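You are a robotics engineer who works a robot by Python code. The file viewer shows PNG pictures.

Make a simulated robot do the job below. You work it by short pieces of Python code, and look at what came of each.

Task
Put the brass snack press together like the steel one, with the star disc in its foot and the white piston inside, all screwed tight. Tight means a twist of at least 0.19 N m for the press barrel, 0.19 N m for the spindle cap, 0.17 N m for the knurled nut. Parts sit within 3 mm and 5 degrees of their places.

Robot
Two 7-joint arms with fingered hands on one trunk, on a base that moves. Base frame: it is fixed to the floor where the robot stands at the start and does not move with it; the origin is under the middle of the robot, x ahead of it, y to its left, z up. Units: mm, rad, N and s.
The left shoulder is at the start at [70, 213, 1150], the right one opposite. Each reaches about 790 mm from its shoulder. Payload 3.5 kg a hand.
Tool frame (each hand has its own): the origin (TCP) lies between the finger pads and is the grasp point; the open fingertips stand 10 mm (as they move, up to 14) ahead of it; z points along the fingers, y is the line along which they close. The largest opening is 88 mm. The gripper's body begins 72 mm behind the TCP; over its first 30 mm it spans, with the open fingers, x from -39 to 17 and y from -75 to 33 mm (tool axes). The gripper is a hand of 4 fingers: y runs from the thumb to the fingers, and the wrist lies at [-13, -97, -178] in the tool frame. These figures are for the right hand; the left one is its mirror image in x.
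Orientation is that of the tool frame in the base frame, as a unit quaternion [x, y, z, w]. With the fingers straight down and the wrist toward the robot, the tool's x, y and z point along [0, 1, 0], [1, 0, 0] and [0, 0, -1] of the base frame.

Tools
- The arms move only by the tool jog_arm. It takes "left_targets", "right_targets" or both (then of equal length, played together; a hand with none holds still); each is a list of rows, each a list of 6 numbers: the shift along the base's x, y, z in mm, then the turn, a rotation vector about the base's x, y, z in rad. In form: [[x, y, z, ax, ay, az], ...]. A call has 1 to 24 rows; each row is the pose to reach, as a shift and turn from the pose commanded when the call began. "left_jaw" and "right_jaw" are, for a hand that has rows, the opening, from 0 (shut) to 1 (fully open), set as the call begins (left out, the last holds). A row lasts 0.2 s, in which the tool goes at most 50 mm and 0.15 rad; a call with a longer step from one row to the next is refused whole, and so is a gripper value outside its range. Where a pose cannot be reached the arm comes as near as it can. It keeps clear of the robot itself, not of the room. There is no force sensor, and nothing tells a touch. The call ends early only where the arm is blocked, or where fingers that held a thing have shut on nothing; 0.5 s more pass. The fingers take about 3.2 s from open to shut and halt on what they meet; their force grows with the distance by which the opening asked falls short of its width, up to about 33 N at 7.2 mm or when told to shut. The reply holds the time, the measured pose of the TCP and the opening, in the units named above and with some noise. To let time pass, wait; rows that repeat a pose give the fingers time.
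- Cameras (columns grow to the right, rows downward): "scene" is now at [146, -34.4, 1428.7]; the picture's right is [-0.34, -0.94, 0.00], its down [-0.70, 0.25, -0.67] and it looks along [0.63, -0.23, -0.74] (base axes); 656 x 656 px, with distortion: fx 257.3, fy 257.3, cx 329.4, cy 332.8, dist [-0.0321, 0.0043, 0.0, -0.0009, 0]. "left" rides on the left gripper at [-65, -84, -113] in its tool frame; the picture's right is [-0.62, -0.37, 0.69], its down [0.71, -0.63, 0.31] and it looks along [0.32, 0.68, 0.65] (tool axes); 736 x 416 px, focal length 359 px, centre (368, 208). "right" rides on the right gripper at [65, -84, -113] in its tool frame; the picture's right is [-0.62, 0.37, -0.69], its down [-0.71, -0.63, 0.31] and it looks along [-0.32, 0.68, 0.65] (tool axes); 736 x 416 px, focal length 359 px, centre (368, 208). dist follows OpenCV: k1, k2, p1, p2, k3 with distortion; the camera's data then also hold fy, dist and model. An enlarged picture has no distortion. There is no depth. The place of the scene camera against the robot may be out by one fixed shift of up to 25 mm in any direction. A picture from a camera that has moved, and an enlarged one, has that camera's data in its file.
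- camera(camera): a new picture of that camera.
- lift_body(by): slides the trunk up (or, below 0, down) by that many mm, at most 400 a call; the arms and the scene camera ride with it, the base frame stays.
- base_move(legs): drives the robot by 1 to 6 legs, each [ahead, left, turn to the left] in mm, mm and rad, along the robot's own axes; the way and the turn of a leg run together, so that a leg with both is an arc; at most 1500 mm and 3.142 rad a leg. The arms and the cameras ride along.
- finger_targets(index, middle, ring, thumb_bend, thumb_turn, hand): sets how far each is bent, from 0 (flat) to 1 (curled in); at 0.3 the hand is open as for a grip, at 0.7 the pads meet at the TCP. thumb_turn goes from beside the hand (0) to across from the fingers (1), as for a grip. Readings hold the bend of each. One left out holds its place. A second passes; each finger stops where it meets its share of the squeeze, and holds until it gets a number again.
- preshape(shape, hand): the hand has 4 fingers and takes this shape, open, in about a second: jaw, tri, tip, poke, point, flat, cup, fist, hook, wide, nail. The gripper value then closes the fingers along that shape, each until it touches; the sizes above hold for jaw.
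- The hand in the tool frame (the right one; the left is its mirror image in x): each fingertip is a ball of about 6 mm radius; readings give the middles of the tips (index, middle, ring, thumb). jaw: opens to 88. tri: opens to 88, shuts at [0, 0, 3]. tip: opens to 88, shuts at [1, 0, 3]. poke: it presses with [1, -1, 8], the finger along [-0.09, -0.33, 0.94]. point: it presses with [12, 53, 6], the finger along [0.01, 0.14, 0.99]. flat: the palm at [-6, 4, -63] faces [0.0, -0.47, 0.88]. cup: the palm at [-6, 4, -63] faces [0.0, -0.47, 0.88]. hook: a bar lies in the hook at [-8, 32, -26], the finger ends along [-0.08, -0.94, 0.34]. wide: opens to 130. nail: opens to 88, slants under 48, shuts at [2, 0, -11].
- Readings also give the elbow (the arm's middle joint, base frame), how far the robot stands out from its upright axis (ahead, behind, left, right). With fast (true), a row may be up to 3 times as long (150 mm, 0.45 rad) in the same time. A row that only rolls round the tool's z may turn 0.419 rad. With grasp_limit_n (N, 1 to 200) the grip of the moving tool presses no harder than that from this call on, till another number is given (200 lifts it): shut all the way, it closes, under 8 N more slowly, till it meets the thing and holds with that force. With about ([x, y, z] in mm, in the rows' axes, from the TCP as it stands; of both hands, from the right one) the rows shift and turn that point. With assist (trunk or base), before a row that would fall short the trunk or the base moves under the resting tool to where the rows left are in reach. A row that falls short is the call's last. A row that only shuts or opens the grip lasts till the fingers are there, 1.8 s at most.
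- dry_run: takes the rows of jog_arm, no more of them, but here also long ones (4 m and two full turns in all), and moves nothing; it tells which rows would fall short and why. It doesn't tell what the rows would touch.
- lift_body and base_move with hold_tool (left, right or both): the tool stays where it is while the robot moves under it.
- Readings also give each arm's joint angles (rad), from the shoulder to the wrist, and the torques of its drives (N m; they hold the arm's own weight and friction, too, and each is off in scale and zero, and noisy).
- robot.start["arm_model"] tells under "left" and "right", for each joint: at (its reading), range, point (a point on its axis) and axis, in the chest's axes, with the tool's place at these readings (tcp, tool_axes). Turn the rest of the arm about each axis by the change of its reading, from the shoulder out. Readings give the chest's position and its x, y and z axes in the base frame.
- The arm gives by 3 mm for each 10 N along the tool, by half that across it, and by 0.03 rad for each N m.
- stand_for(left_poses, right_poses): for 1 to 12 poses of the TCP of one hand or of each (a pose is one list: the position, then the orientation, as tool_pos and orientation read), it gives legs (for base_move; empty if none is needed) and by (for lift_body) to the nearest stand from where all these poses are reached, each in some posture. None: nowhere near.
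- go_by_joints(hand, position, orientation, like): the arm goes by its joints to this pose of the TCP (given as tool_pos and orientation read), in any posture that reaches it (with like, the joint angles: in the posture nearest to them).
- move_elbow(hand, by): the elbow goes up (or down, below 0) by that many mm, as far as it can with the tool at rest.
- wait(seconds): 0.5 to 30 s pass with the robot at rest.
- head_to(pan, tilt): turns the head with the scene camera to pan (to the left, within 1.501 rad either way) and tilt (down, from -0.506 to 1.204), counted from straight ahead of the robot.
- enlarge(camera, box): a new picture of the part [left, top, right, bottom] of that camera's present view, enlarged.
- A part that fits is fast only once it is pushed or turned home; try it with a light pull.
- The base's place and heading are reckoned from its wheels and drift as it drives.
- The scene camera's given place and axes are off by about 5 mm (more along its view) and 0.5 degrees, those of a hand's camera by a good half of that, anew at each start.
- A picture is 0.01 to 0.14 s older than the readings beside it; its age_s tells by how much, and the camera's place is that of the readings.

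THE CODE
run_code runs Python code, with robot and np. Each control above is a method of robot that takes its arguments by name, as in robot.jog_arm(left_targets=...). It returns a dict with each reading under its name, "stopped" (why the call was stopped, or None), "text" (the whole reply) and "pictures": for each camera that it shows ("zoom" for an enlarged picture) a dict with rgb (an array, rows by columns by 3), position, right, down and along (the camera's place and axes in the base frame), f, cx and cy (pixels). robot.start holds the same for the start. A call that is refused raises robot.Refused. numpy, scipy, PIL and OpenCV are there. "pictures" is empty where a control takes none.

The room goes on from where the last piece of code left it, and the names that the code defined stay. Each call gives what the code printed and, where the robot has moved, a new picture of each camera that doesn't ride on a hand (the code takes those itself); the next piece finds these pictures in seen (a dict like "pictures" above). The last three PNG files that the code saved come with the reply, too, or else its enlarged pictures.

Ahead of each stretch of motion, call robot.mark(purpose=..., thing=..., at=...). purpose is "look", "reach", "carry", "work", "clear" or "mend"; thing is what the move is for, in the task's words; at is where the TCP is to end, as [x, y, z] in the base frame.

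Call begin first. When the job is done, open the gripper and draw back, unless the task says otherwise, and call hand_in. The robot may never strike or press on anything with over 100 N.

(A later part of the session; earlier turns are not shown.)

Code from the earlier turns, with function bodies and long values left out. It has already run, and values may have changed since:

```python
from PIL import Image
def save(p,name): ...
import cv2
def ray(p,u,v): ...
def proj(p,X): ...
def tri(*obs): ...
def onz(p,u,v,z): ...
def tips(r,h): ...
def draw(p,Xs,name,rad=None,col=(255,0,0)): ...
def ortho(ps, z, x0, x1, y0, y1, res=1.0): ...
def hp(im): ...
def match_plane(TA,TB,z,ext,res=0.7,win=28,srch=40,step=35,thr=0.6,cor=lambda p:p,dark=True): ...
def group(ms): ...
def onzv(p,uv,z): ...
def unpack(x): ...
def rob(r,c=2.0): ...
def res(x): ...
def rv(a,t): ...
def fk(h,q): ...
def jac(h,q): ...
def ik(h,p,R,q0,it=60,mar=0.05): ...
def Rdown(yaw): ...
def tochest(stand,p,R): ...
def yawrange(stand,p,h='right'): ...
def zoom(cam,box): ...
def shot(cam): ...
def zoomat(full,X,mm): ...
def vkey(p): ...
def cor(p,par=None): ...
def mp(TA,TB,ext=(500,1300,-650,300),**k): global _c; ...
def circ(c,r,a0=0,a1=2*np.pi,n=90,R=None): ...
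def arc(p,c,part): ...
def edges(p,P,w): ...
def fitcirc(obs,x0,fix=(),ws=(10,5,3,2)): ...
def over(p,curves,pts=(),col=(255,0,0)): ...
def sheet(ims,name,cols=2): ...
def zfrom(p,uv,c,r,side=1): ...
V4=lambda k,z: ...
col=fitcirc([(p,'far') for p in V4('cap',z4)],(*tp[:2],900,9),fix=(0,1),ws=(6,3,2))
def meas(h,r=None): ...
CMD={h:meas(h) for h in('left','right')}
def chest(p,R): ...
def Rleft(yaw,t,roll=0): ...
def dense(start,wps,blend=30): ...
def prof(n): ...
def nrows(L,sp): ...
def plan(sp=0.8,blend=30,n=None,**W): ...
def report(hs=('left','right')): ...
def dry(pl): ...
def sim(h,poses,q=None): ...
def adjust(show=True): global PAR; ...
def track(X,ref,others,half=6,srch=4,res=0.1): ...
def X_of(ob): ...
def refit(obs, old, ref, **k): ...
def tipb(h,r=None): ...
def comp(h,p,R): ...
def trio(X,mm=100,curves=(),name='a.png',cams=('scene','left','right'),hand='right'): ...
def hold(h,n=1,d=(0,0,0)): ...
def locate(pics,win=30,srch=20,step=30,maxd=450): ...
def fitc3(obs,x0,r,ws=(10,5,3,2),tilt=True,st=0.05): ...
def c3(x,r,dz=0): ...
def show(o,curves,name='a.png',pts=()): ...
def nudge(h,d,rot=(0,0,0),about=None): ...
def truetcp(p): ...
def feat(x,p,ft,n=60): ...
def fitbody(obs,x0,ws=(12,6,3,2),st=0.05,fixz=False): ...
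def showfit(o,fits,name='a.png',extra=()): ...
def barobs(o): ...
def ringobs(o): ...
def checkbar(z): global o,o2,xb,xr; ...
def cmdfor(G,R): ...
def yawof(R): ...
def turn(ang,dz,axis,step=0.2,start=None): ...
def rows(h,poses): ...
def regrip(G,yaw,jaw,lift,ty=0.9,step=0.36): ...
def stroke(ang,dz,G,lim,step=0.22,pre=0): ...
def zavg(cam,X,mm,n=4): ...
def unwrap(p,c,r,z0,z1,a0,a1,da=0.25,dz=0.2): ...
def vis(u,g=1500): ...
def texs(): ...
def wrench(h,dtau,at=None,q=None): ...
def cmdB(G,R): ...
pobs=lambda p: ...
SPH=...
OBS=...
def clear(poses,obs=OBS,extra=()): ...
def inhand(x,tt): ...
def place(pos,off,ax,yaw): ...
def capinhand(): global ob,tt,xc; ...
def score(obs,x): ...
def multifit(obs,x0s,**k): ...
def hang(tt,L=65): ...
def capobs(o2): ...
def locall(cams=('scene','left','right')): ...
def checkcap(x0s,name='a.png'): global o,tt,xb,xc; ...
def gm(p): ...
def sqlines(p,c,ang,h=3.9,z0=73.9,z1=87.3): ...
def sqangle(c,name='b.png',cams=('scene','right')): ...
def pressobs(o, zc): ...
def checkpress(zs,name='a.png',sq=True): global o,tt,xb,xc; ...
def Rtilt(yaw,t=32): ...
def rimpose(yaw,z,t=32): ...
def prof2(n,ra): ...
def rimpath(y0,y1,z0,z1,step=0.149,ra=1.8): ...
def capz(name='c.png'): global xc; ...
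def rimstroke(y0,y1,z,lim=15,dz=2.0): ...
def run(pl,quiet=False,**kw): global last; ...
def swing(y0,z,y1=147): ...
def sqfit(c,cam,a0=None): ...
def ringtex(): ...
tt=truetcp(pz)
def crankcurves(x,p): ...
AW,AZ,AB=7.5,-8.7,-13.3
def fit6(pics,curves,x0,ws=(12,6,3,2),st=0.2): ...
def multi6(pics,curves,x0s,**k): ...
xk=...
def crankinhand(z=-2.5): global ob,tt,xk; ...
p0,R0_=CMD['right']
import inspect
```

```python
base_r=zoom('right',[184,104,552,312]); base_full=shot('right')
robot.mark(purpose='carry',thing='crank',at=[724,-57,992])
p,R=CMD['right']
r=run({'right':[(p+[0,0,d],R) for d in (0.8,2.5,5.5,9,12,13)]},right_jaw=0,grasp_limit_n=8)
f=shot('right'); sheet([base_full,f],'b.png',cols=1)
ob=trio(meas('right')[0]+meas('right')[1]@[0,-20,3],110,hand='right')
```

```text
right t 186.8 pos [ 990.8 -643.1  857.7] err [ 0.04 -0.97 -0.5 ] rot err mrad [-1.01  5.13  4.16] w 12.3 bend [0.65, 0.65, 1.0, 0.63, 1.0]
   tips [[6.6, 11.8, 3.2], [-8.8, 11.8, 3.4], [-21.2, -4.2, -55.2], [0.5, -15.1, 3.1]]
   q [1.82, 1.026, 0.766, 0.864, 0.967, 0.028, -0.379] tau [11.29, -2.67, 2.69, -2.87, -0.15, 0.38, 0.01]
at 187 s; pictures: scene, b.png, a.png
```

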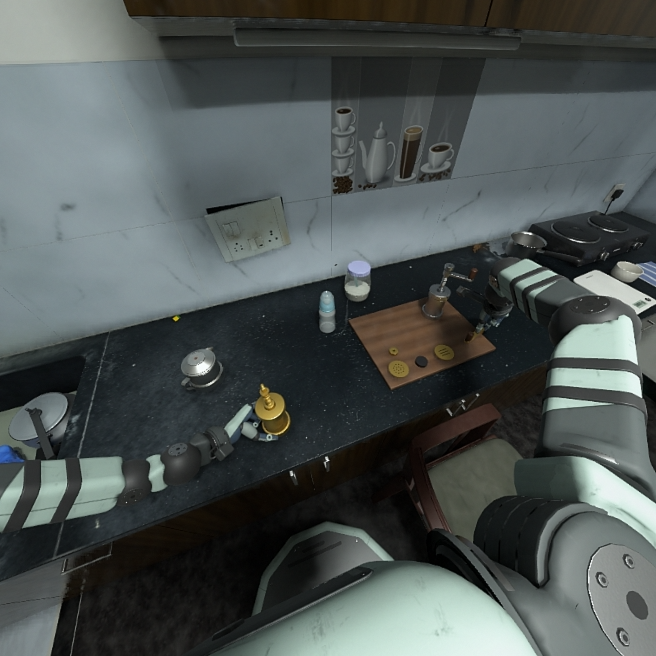

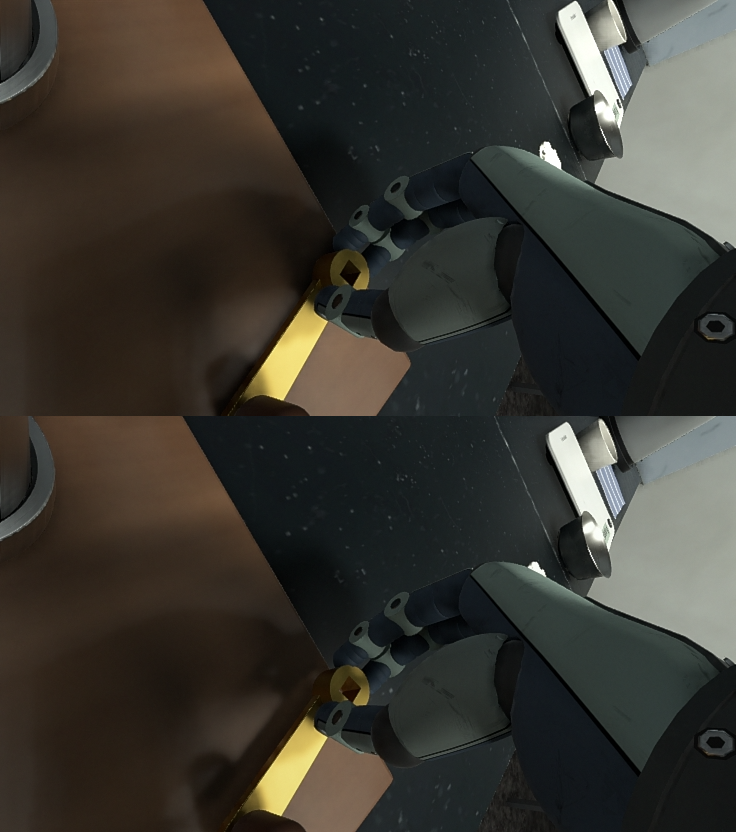

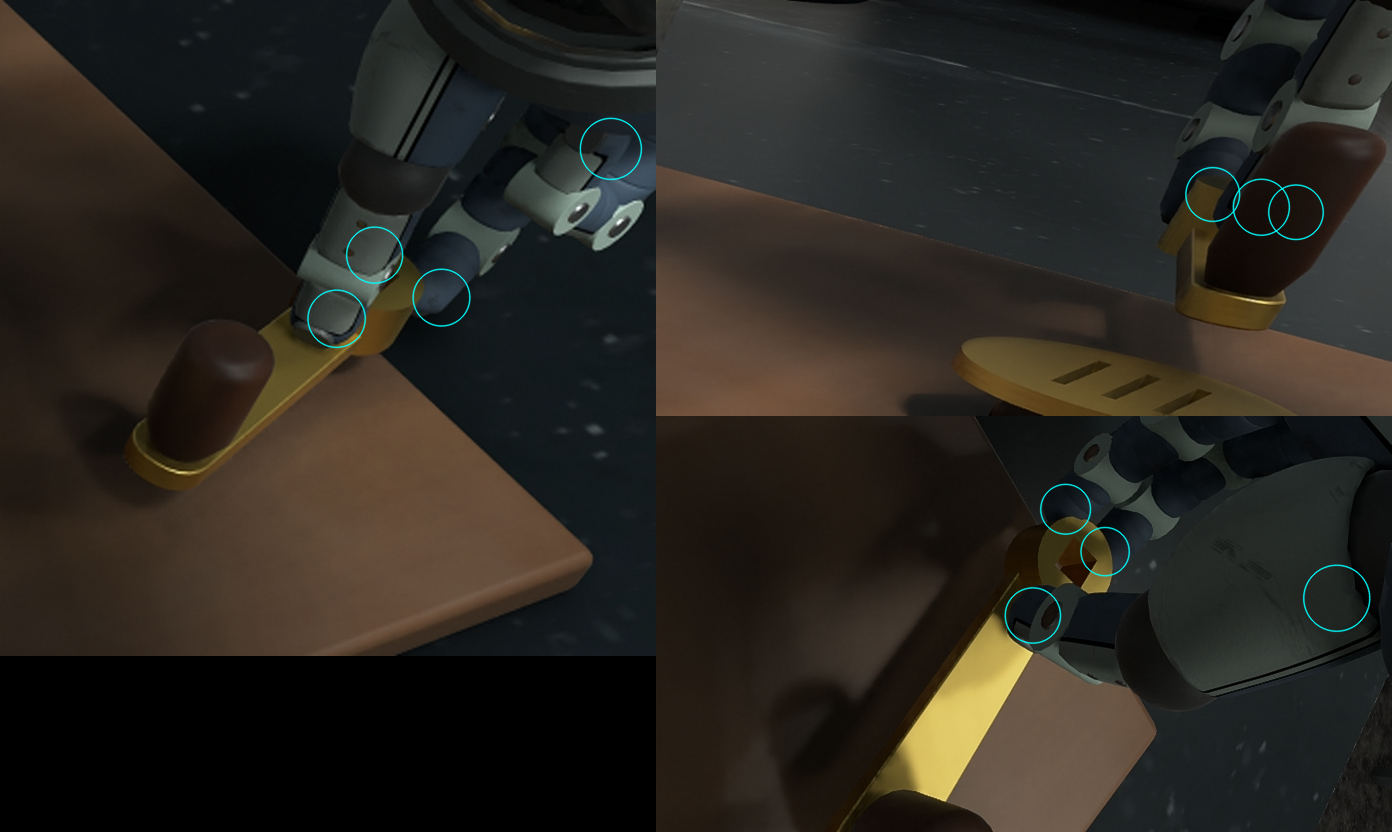

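```python
crankinhand(1)
now_r=zoom('right',[184,104,552,312]); 
d=np.dstack([cv2.cvtColor(base_r['rgb'],cv2.COLOR_RGB2GRAY),cv2.cvtColor(now_r['rgb'],cv2.COLOR_RGB2GRAY),cv2.cvtColor(now_r['rgb'],cv2.COLOR_RGB2GRAY)])
Image.fromarray(d).save('b.png')
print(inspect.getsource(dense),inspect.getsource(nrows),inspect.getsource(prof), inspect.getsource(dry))
```

```text
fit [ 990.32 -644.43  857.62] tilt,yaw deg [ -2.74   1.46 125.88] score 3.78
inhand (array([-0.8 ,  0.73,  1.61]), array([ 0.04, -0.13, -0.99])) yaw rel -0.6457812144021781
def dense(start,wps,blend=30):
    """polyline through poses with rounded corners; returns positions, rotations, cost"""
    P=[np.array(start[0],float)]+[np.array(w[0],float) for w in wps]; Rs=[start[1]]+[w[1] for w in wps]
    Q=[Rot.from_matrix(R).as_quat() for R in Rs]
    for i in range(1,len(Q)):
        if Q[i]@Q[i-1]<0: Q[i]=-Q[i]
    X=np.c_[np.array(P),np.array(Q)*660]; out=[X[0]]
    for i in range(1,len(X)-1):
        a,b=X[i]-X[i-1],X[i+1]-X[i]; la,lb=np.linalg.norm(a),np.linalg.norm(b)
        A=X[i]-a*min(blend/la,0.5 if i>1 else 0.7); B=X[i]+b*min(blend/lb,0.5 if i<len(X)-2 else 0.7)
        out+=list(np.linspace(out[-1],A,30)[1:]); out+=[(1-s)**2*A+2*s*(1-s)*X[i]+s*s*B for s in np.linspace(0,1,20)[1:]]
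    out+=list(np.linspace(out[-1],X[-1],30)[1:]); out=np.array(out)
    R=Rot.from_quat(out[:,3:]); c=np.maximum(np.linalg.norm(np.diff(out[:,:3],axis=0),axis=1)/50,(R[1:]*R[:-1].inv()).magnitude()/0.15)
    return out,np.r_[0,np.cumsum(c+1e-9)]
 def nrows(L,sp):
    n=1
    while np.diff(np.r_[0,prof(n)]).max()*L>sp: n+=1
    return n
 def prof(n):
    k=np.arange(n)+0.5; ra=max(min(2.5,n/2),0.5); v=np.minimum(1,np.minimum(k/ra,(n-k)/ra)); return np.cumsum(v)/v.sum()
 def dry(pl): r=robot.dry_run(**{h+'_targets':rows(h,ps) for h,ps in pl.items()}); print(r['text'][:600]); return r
at 187 s; pictures: a.png, b.png
```

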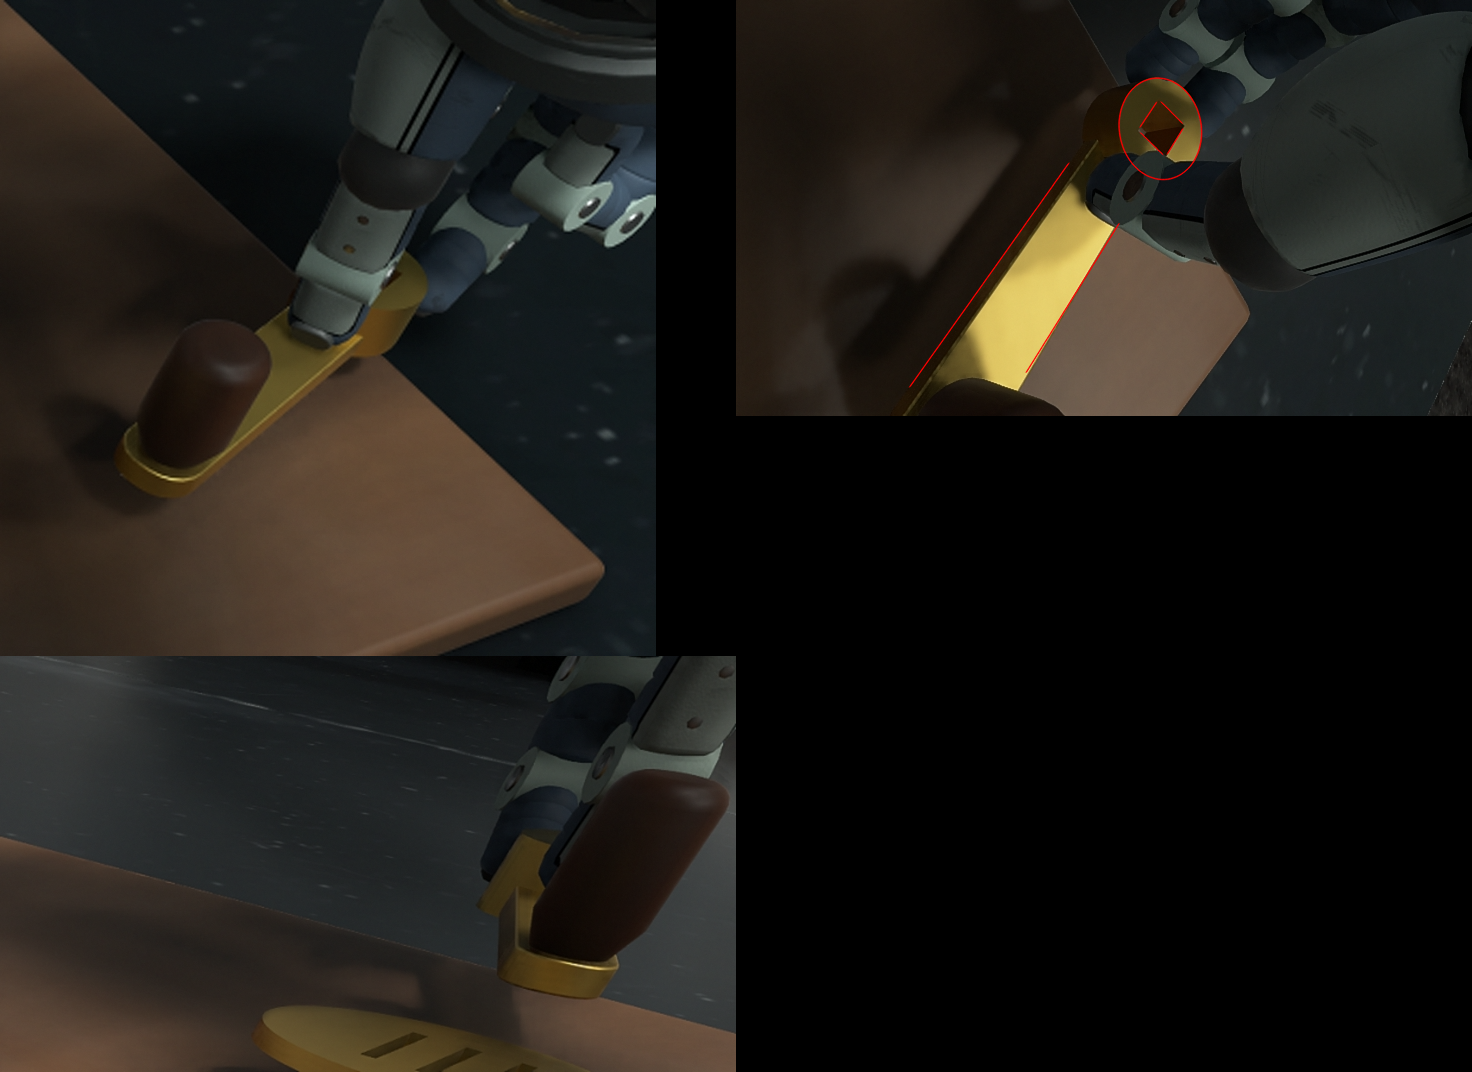

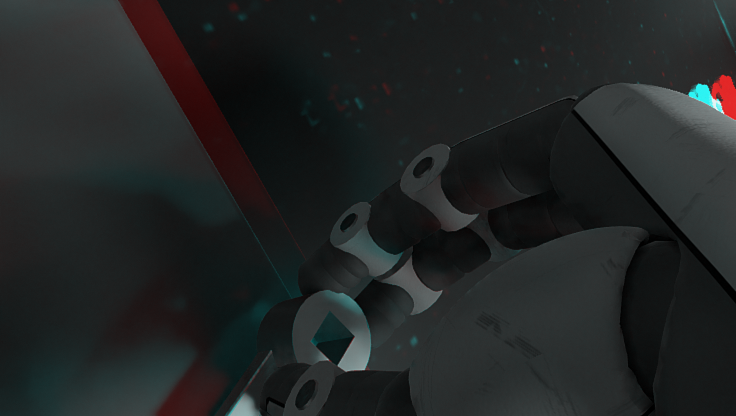

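```python
now_full=shot('right')
g=lambda p: cv2.cvtColor(p['rgb'],cv2.COLOR_RGB2GRAY)
d=np.dstack([g(base_full),g(now_full),g(now_full)])[216:416,180:420]; Image.fromarray(cv2.resize(d,None,fx=4,fy=4,interpolation=cv2.INTER_CUBIC)).save('b.png')
offk=np.array([-0.55,0.55,1.3]); axk=np.array([0,-0.107,-0.994]); axk/=np.linalg.norm(axk)
AX=np.array([724.0,-57.3])
tg=place(np.r_[AX,1001.5+13.5+6],offk,axk,130.3)
def Rk(y): return place([0,0,0],offk,axk,y)[1]
wps=[(np.array([975,-622,895.]),Rk(-42)),(np.array([850,-330,1025.]),Rk(35)),(tg[0]+[8,-18,14],Rk(118)),tg]
pl=plan(0.998,60,right=wps); print(len(pl['right']))
print(clear(pl['right'],extra=[((0,-67,5),14),((0,-67,-10),12),((0,0,8),12)])); r=dry(pl)
print(np.array([np.r_[p,yawof(R)] for p,R in pl['right']]))
```

```text
24
{'steel': 61, 'steelsp': 53, 'bottle': 180, 'jar': 249, 'kettle': 205, 'steelknob': 42, 'press': 85, 'spindle': 0}
every row is in reach
right fingertips at the last pose, as now bent (base frame): [[708.0, -56.0, 1018.0], [719.0, -46.0, 1018.0], [735.0, -46.0, 1077.0], [731.0, -72.0, 1021.0]]
[[ 988.46 -639.19  863.57  -51.98]
 [ 981.43 -629.62  879.25  -46.87]
 [ 968.46 -605.89  900.81  -38.35]
 [ 954.37 -573.8   916.46  -29.83]
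 [ 940.55 -541.53  930.83  -21.32]
 [ 927.05 -509.99  944.87  -12.8 ]
 [ 913.72 -478.84  958.73   -4.28]
 [ 900.39 -447.72  972.59    4.24]
 [ 886.94 -416.29  986.58   12.76]
 [ 873.19 -384.17 1000.88   21.27]
 [ 859.02 -351.15 1015.27   29.79]
 [ 844.94 -319.75 1024.24   38.31]
 [ 831.86 -292.1  1026.66   46.82]
 [ 819.42 -266.1  1027.8    55.34]
 [ 807.32 -240.82 1028.91   63.86]
 [ 795.42 -215.95 1030.     72.38]
 [ 783.59 -191.21 1031.09   80.9 ]
 [ 771.68 -166.33 1032.18   89.42]
 [ 759.57 -141.03 1033.29   97.93]
 [ 747.12 -115.01 1034.43  106.45]
 [ 734.97  -89.53 1034.48  114.97]
 [ 726.09  -70.47 1029.45  123.49]
 [ 722.5   -62.46 1023.99  128.6 ]
 [ 721.39  -59.97 1022.05  130.3 ]]
at 187 s; pictures: scene, b.png
```

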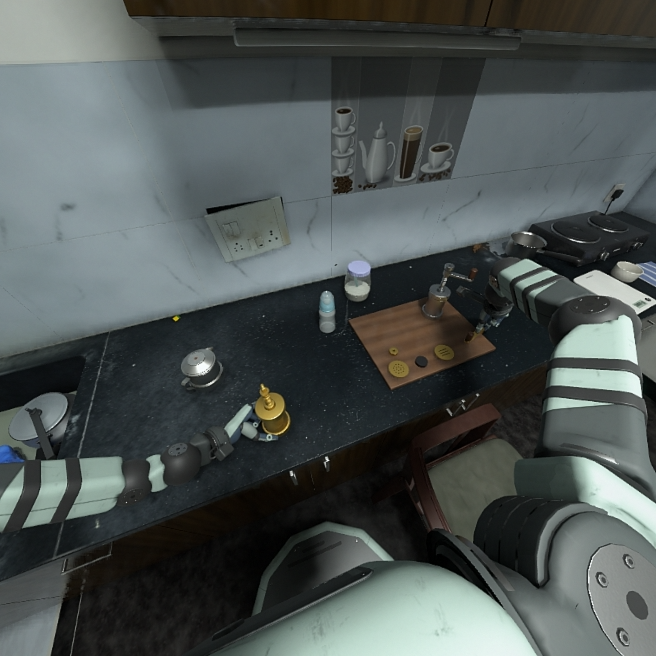

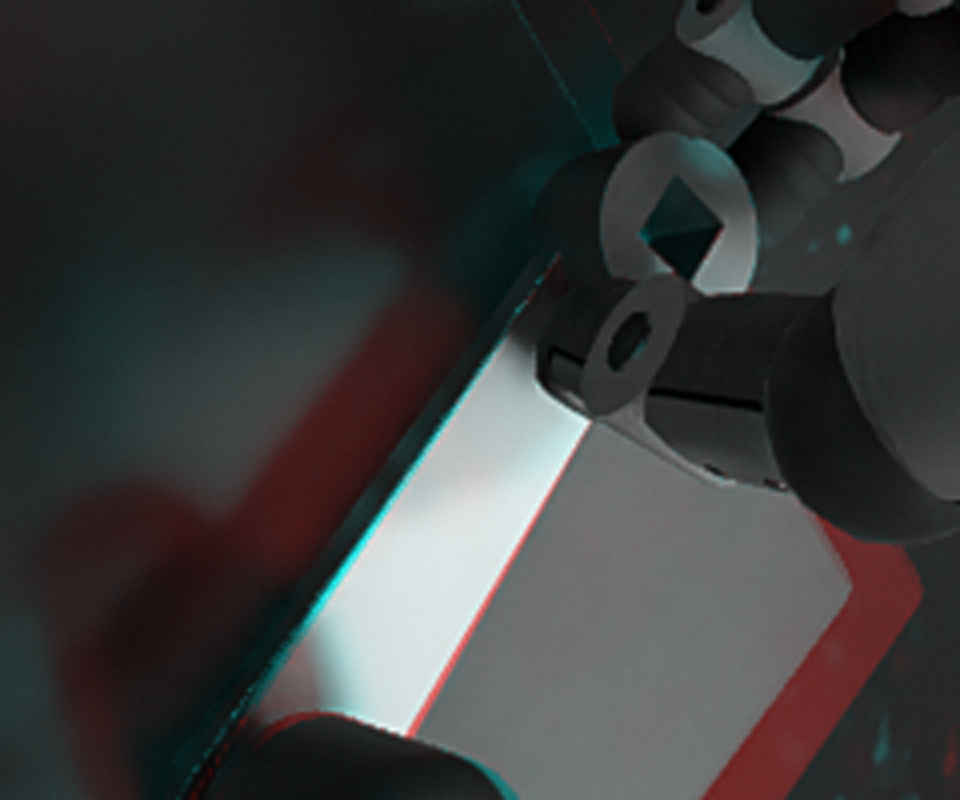

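```python
tg=place(np.r_[AX,1001.5+13.5+7],offk,axk,130.5)
wps=[(np.array([975,-622,895.]),Rk(-42)),(np.array([850,-330,1025.]),Rk(35)),(tg[0]+[8,-18,13],Rk(118)),tg]
pl=plan(0.998,60,right=wps); print(len(pl['right']))
robot.mark(purpose='carry',thing='crank',at=[724,-57,992])
r=run(pl,right_jaw=0,grasp_limit_n=8)
ob=trio(np.r_[AX,1005],80,hand=None,cams=('scene','right'))
now_full=shot('right')
d=np.dstack([g(base_full),g(now_full),g(now_full)])[216:416,180:420]; Image.fromarray(cv2.resize(d,None,fx=4,fy=4,interpolation=cv2.INTER_CUBIC)).save('b.png')
```

```text
24
right t 192.7 pos [ 720.7  -59.6 1023.1] err [-0.7   0.37  0.05] rot err mrad [ 5.31 -1.2  -1.04] w 10.5 bend [0.65, 0.65, 1.0, 0.66, 1.0]
   tips [[7.5, 10.9, 2.8], [-8.7, 10.8, 4.7], [-21.2, -4.2, -55.2], [0.5, -15.1, 3.1]]
   q [2.182, 0.394, 1.134, 1.752, 0.679, -0.756, -1.836] tau [12.11, 1.1, 4.71, -3.38, -0.64, -0.04, -0.02]
at 193 s; pictures: scene, a.png, b.png
```

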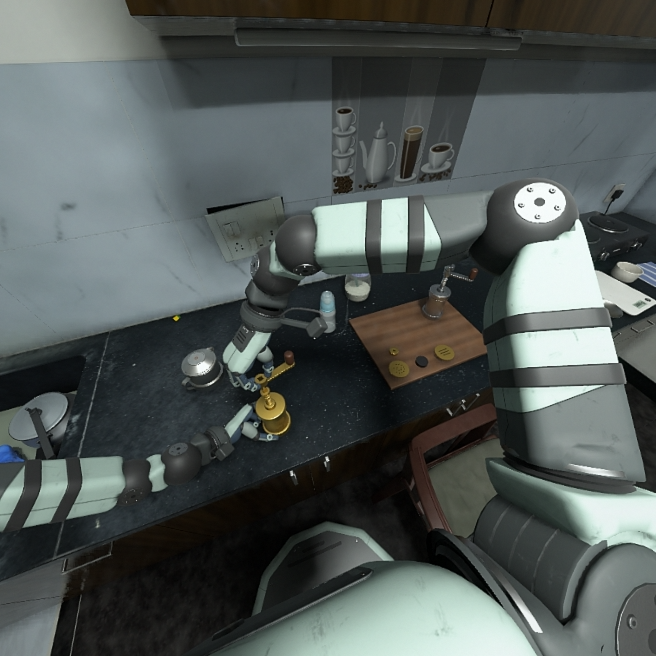

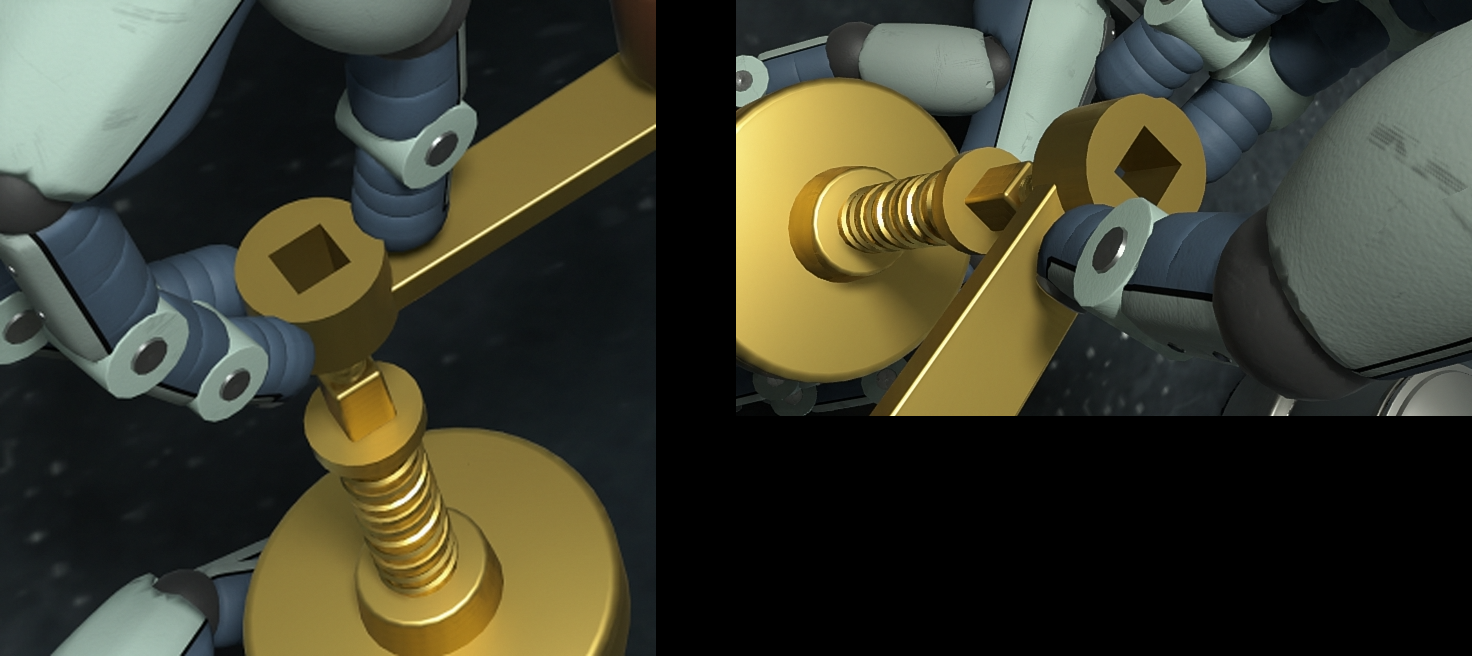

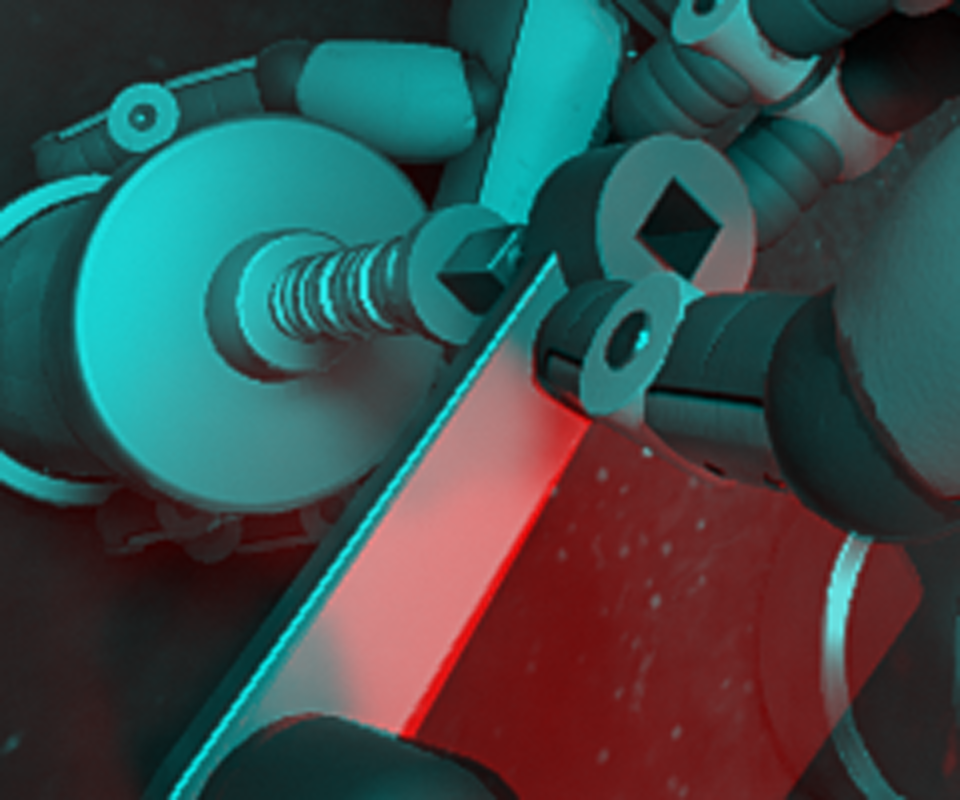

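```python
def measure_crank(z0,loc=True,collar=True):
    global ob,xk,col,tt
    if loc: locall(('scene','right'))
    Rm=meas('right')[1]; a=np.radians(yawof(Rm)+180)
    ob=trio(np.r_[AX,z0-15]+np.array([np.cos(a),np.sin(a),0])*14,92,hand=None,cams=('scene','right')); tt=truetcp(ob['right'])
    xk=multi6([ob['scene'],ob['right']],crankcurves,[np.r_[tt+Rm@offk+[dx,dy,0],0,0,a] for dx,dy in((0,0),(.7,.7),(-.7,-.7))],ws=(8,4,3,2))
    print('inhand',inhand(xk,tt),'tt-reading',tt-meas('right')[0])
    cs=[]
    if collar:
        col,e,n=fitcirc([(ob['scene'],(-2.0,2.0)),(ob['right'],(-2.0,2.0))],np.r_[AX,977.5,9],fix=(3,),ws=(6,4,2)); print('collar',col,e,n); cs=[col]
    sheet([over(ob[c],crankcurves(xk,cor(ob[c]))+cs) for c in('scene','right')],'a.png')
measure_crank(1022)
```

```text
scene 132 corr [ 0.43  0.86 -0.66  0.08  0.43  0.42] world [-1.09 -0.41 -0.08] med 0.01715910815048242
right 135 corr [ 3.07  3.95  0.37 -0.71  2.56 -0.35] world [4.36 2.35 0.8 ] med 0.029836459401778537
  fit [ 723.45  -58.46 1023.28] tilt,yaw deg [  1.75   0.58 310.01] score 3.85
inhand (array([ 0.27, -0.95,  0.2 ]), array([ 0.01, -0.13, -0.99])) tt-reading [2.33 2.05 0.28]
collar [724.33 -57.35 977.47   9.  ] 0.24 176
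at 193 s; pictures: a.png
```

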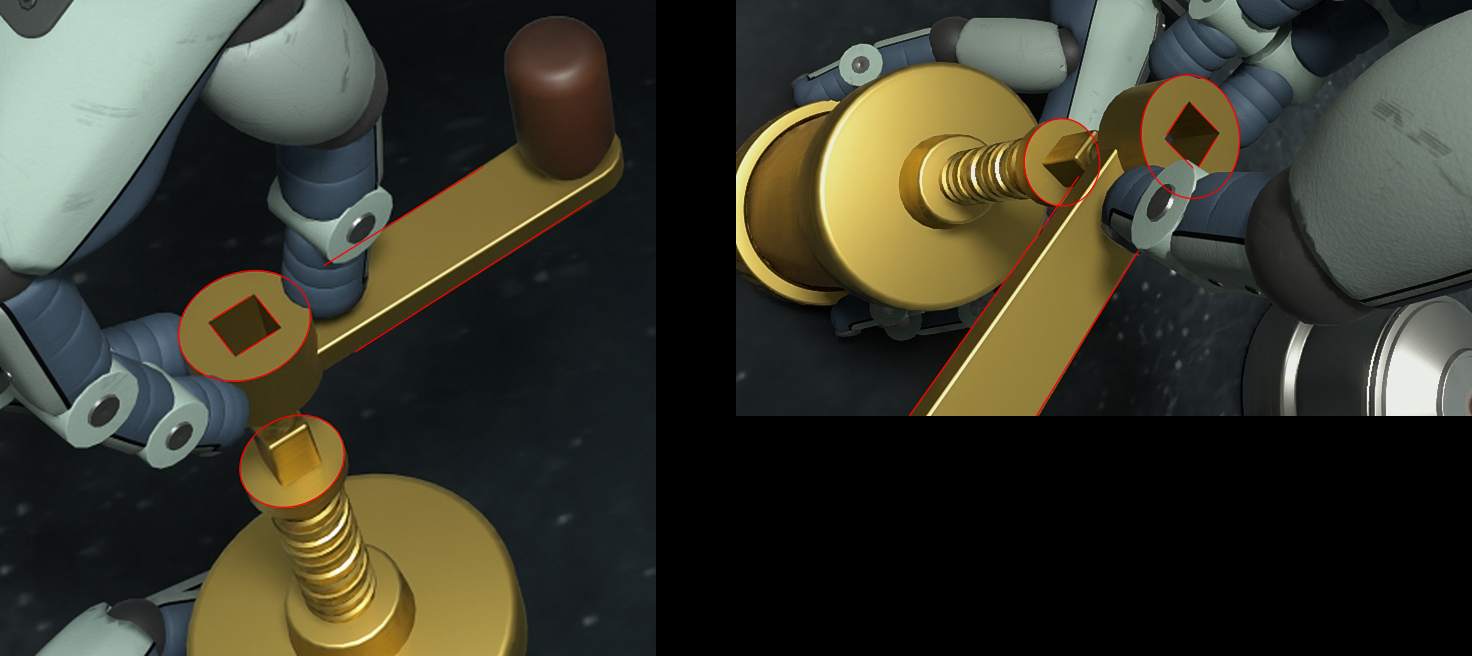

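```python
xcc=np.r_[col[:2],903.56,0,0]
a1,i1,_=sqfit(xcc,'scene'); a2,i2,_=sqfit(xcc,'right'); sheet([i1,i2],'a.png')
```

```text
scene square [ 3.8 41.   0.   1. ]
right square [ 3.9 41.   1.5  1.5]
at 193 s; pictures: a.png
```

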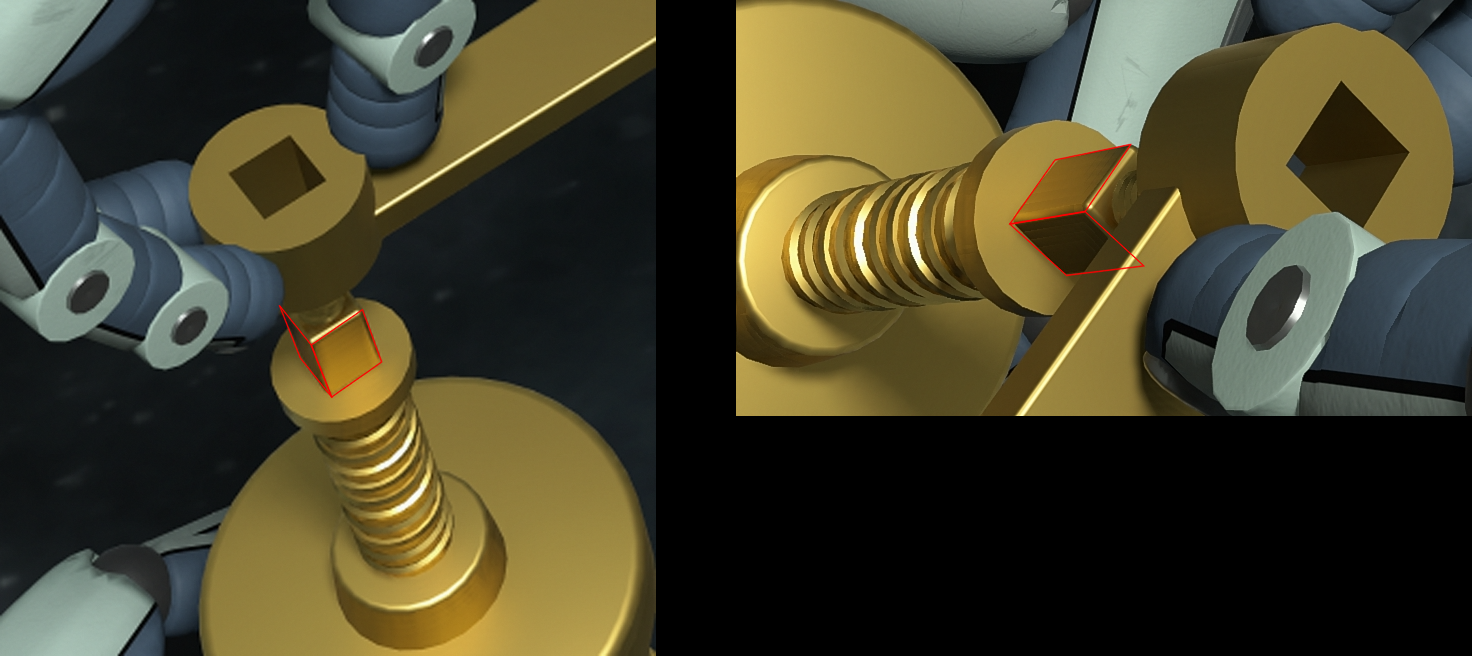

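```python
AX=col[:2].copy()
def crank_to(z,n=3,gain=1.0,yaw=311):
    d=np.r_[(AX-xk[:2])*gain,z-xk[2]]; dy=(np.radians(yaw)-xk[5]+np.pi)%(2*np.pi)-np.pi
    tg=nudge('right',d,np.array([-xk[3],-xk[4],dy])*gain,about=CMD['right'][0]+xk[:3]-tt)
    mid=(np.r_[tg[0][:2],0.5*(tg[0][2]+CMD['right'][0][2])],tg[1])
    return run(plan(0.8,2,n=n,right=[mid,tg]),right_jaw=0,grasp_limit_n=8)
crank_to(1016.3); measure_crank(1016,collar=False)
```

```text
right t 193.7 pos [ 722.7  -60.1 1015.8] err [ 0.44 -1.24 -0.24] rot err mrad [ 3.97 -3.84  0.87] w 10.5 bend [0.65, 0.65, 1.0, 0.66, 1.0]
   tips [[7.5, 10.9, 2.8], [-8.7, 10.8, 4.7], [-21.2, -4.2, -55.2], [0.5, -15.1, 3.1]]
   q [2.185, 0.358, 1.114, 1.735, 0.689, -0.764, -1.854] tau [12.24, 0.22, 4.88, -3.41, -0.53, -0.17, 0.06]
scene 129 corr [ 0.38  0.83 -0.56  0.06  0.5   0.43] world [-1.   -0.37 -0.14] med 0.01376095723659553
right 142 corr [ 1.7   4.15 -0.34 -0.4   1.86  0.11] world [4.38 0.95 0.41] med 0.020411868730595813
  fit [ 724.19  -58.25 1015.95] tilt,yaw deg [  0.1   -0.28 311.03] score 3.85
inhand (array([ 0.22, -0.9 ,  0.29]), array([ 0.01, -0.13, -0.99])) tt-reading [1.04 2.69 0.32]
at 194 s; pictures: scene, a.png
```

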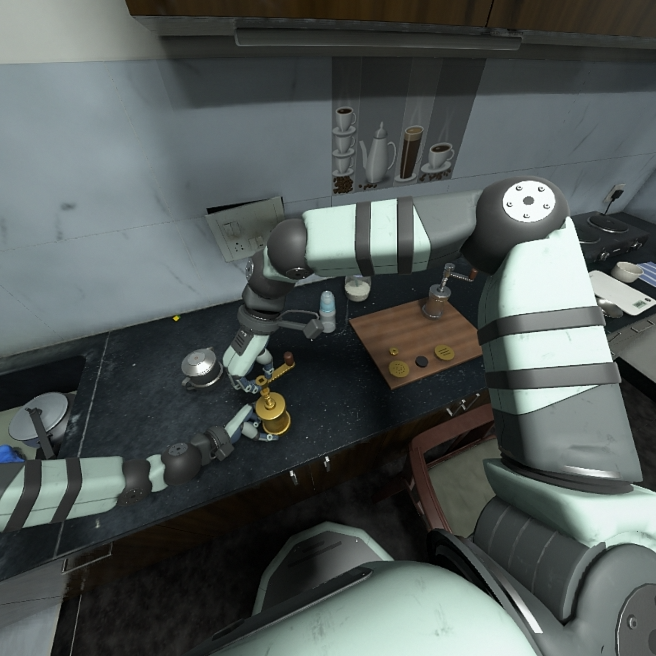

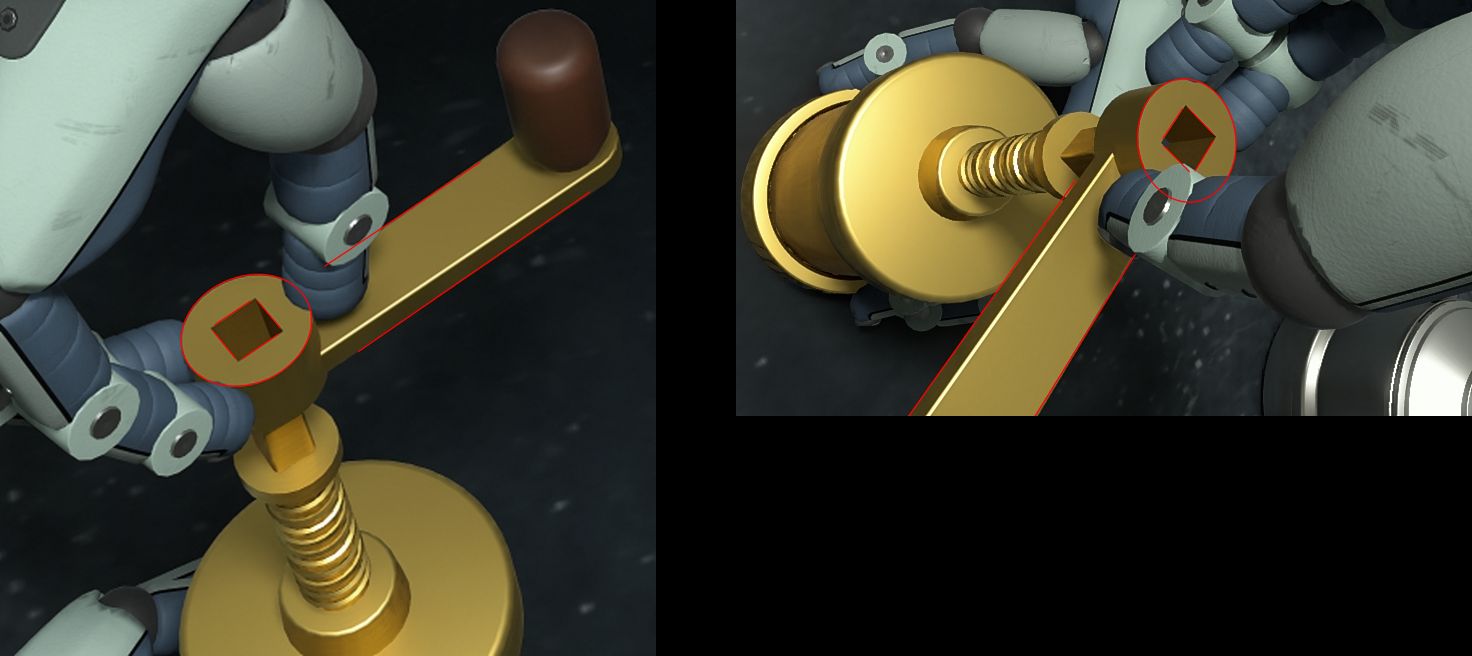

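```python
crank_to(1005.8,n=4); measure_crank(1006,collar=False)
```

```text
right t 194.8 pos [ 722.9  -58.5 1004.4] err [ 0.49 -0.55 -1.49] rot err mrad [ 5.68 -8.78  1.44] w 10.5 bend [0.65, 0.65, 1.0, 0.66, 1.0]
   tips [[7.5, 10.9, 2.8], [-8.7, 10.8, 4.7], [-21.2, -4.2, -55.2], [0.5, -15.1, 3.1]]
   q [2.152, 0.358, 1.129, 1.735, 0.71, -0.737, -1.871] tau [12.43, 1.25, 4.73, -2.76, -0.58, -0.1, 0.01]
scene 124 corr [ 0.37  0.8  -0.7  -0.01  0.4   0.44] world [-1.07 -0.36 -0.01] med 0.0165553472515689
right 141 corr [ 2.32  3.72  0.88 -0.47  3.97  0.42] world [ 3.88  2.23 -0.02] med 0.021736790033802324
  fit [ 724.39  -57.3  1005.78] tilt,yaw deg [  0.24  -0.21 311.08] score 3.77
inhand (array([ 0.2 , -0.86,  0.36]), array([ 0.01, -0.14, -0.99])) tt-reading [1.04 2.   1.62]
at 195 s; pictures: scene, a.png
```

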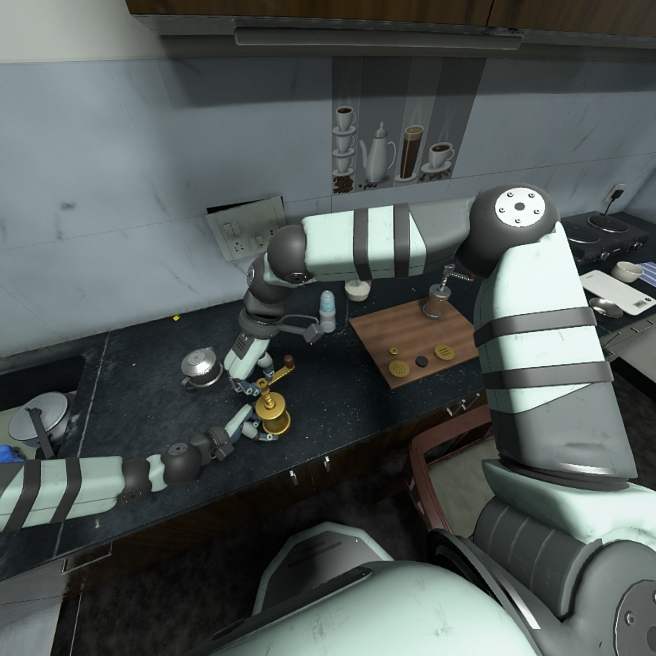

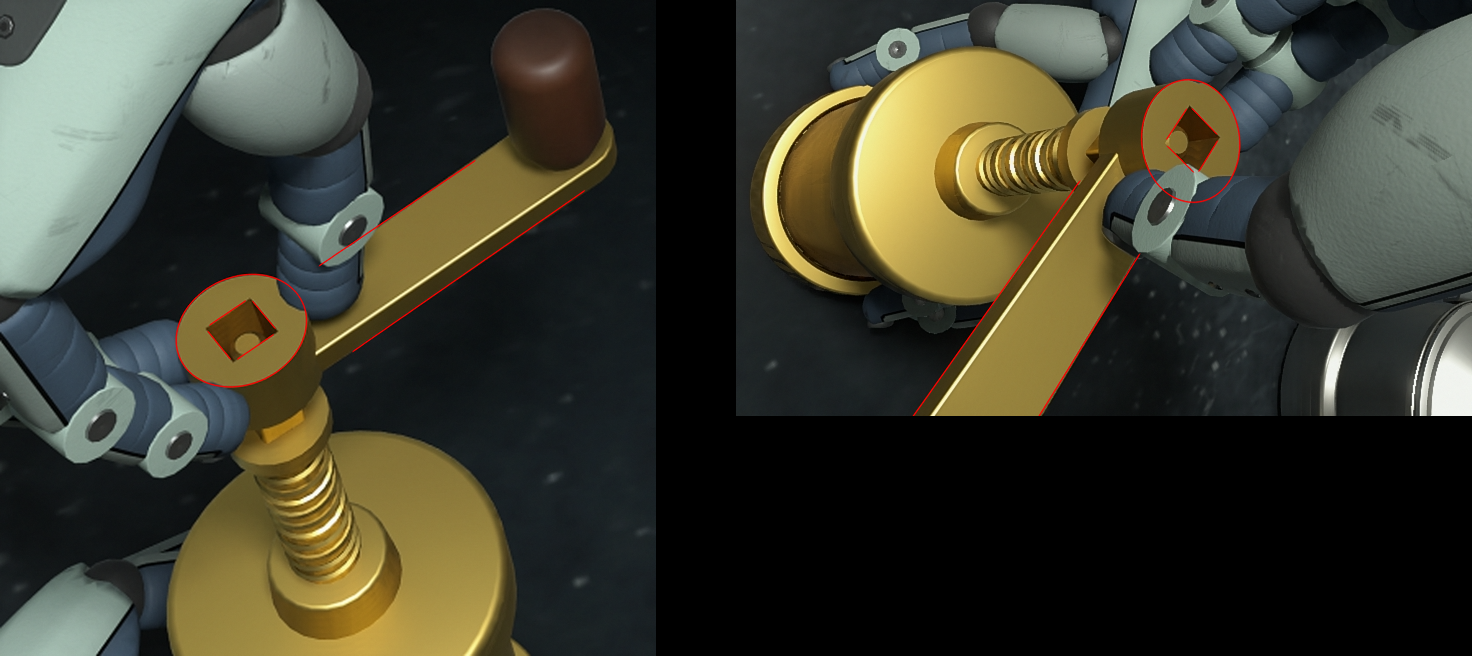

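```python
p,R=CMD['right']
r=run({'right':[(p-[0,0,d],R) for d in (1,2.3,3.8,5)]},right_jaw=0,grasp_limit_n=8); measure_crank(1001,collar=False)
```

```text
right t 195.8 pos [ 722.7  -58.3 1001.2] err [ 0.29 -0.35  0.31] rot err mrad [ 5.   -7.05 -0.55] w 10.5 bend [0.65, 0.65, 1.0, 0.66, 1.0]
   tips [[7.5, 10.9, 2.8], [-8.7, 10.8, 4.7], [-21.2, -4.2, -55.2], [-0.9, -14.7, 3.0]]
   q [2.145, 0.36, 1.124, 1.738, 0.703, -0.728, -1.873] tau [12.27, 1.18, 4.56, -2.73, -0.42, -0.11, 0.02]
scene 125 corr [ 0.36  0.9  -0.66  0.05  0.46  0.43] world [-1.11 -0.34 -0.11] med 0.01883863193837409
right 135 corr [1.49 5.12 0.13 0.9  2.02 1.36] world [ 5.22  1.07 -0.28] med 0.024422672471481072
  fit [ 724.54  -57.16 1001.38] tilt,yaw deg [ -0.56  -0.13 311.9 ] score 3.82
inhand (array([-0.19, -0.67,  0.35]), array([ 0.  , -0.13, -0.99])) tt-reading [1.23 1.55 0.44]
at 196 s; pictures: scene, a.png
```

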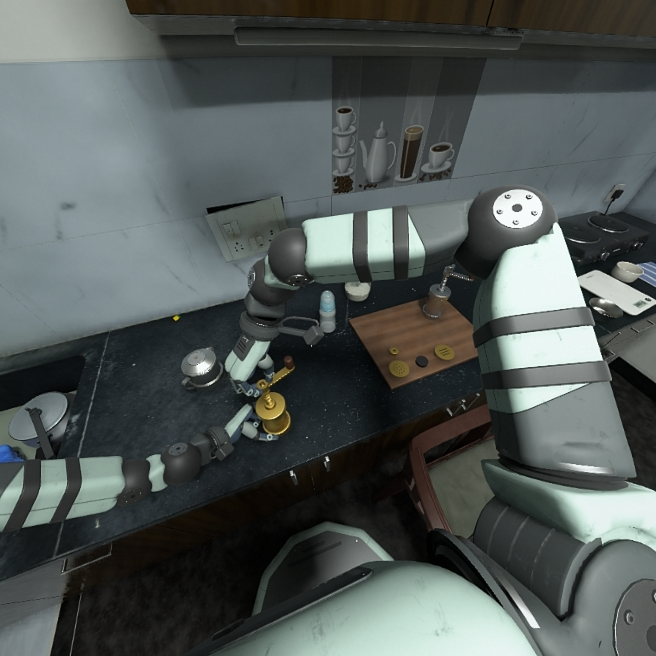

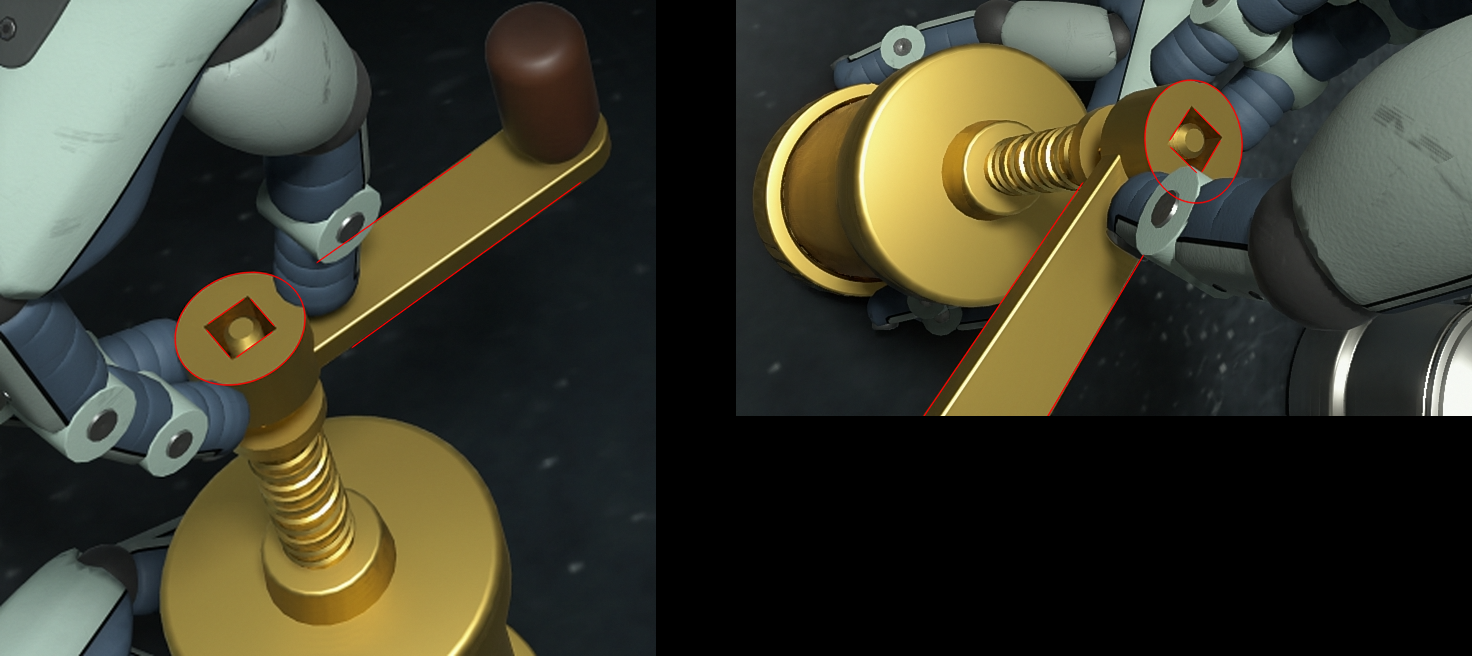

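```python
robot.mark(purpose='work',thing='crank',at=[722,-58,990])
p,R=CMD['right']
r=run({'right':[(p-[0,0,d],R) for d in (2,5,8,10,11.3,12)]},right_jaw=0,grasp_limit_n=8); measure_crank(991,collar=False)
```

```text
right t 197.1 pos [721.2 -57.6 989.9] err [-1.21  0.35  1.01] rot err mrad [ 5.74 -9.05 -2.29] w 10.6 bend [0.65, 0.65, 1.0, 0.66, 1.0]
   tips [[7.5, 10.9, 2.8], [-8.7, 10.8, 4.7], [-21.2, -4.2, -55.2], [-0.9, -14.7, 3.0]]
   q [2.126, 0.356, 1.112, 1.744, 0.691, -0.703, -1.876] tau [11.43, -0.44, 3.89, -2.61, -0.43, 0.03, -0.01]
scene 123 corr [ 0.34  0.84 -0.63  0.13  0.47  0.37] world [-1.05 -0.32 -0.09] med 0.018989782135552708
right 131 corr [ 2.71  5.21 -0.44 -1.44  3.32  2.15] world [5.59 1.63 0.89] med 0.025851694718226365
  fit [724.37 -57.21 991.38] tilt,yaw deg [  0.36  -0.42 311.85] score 3.82
inhand (array([ 0.04, -0.98, -0.02]), array([ 0.02, -0.14, -0.99])) tt-reading [2.57 1.14 1.33]
at 197 s; pictures: scene, a.png
```

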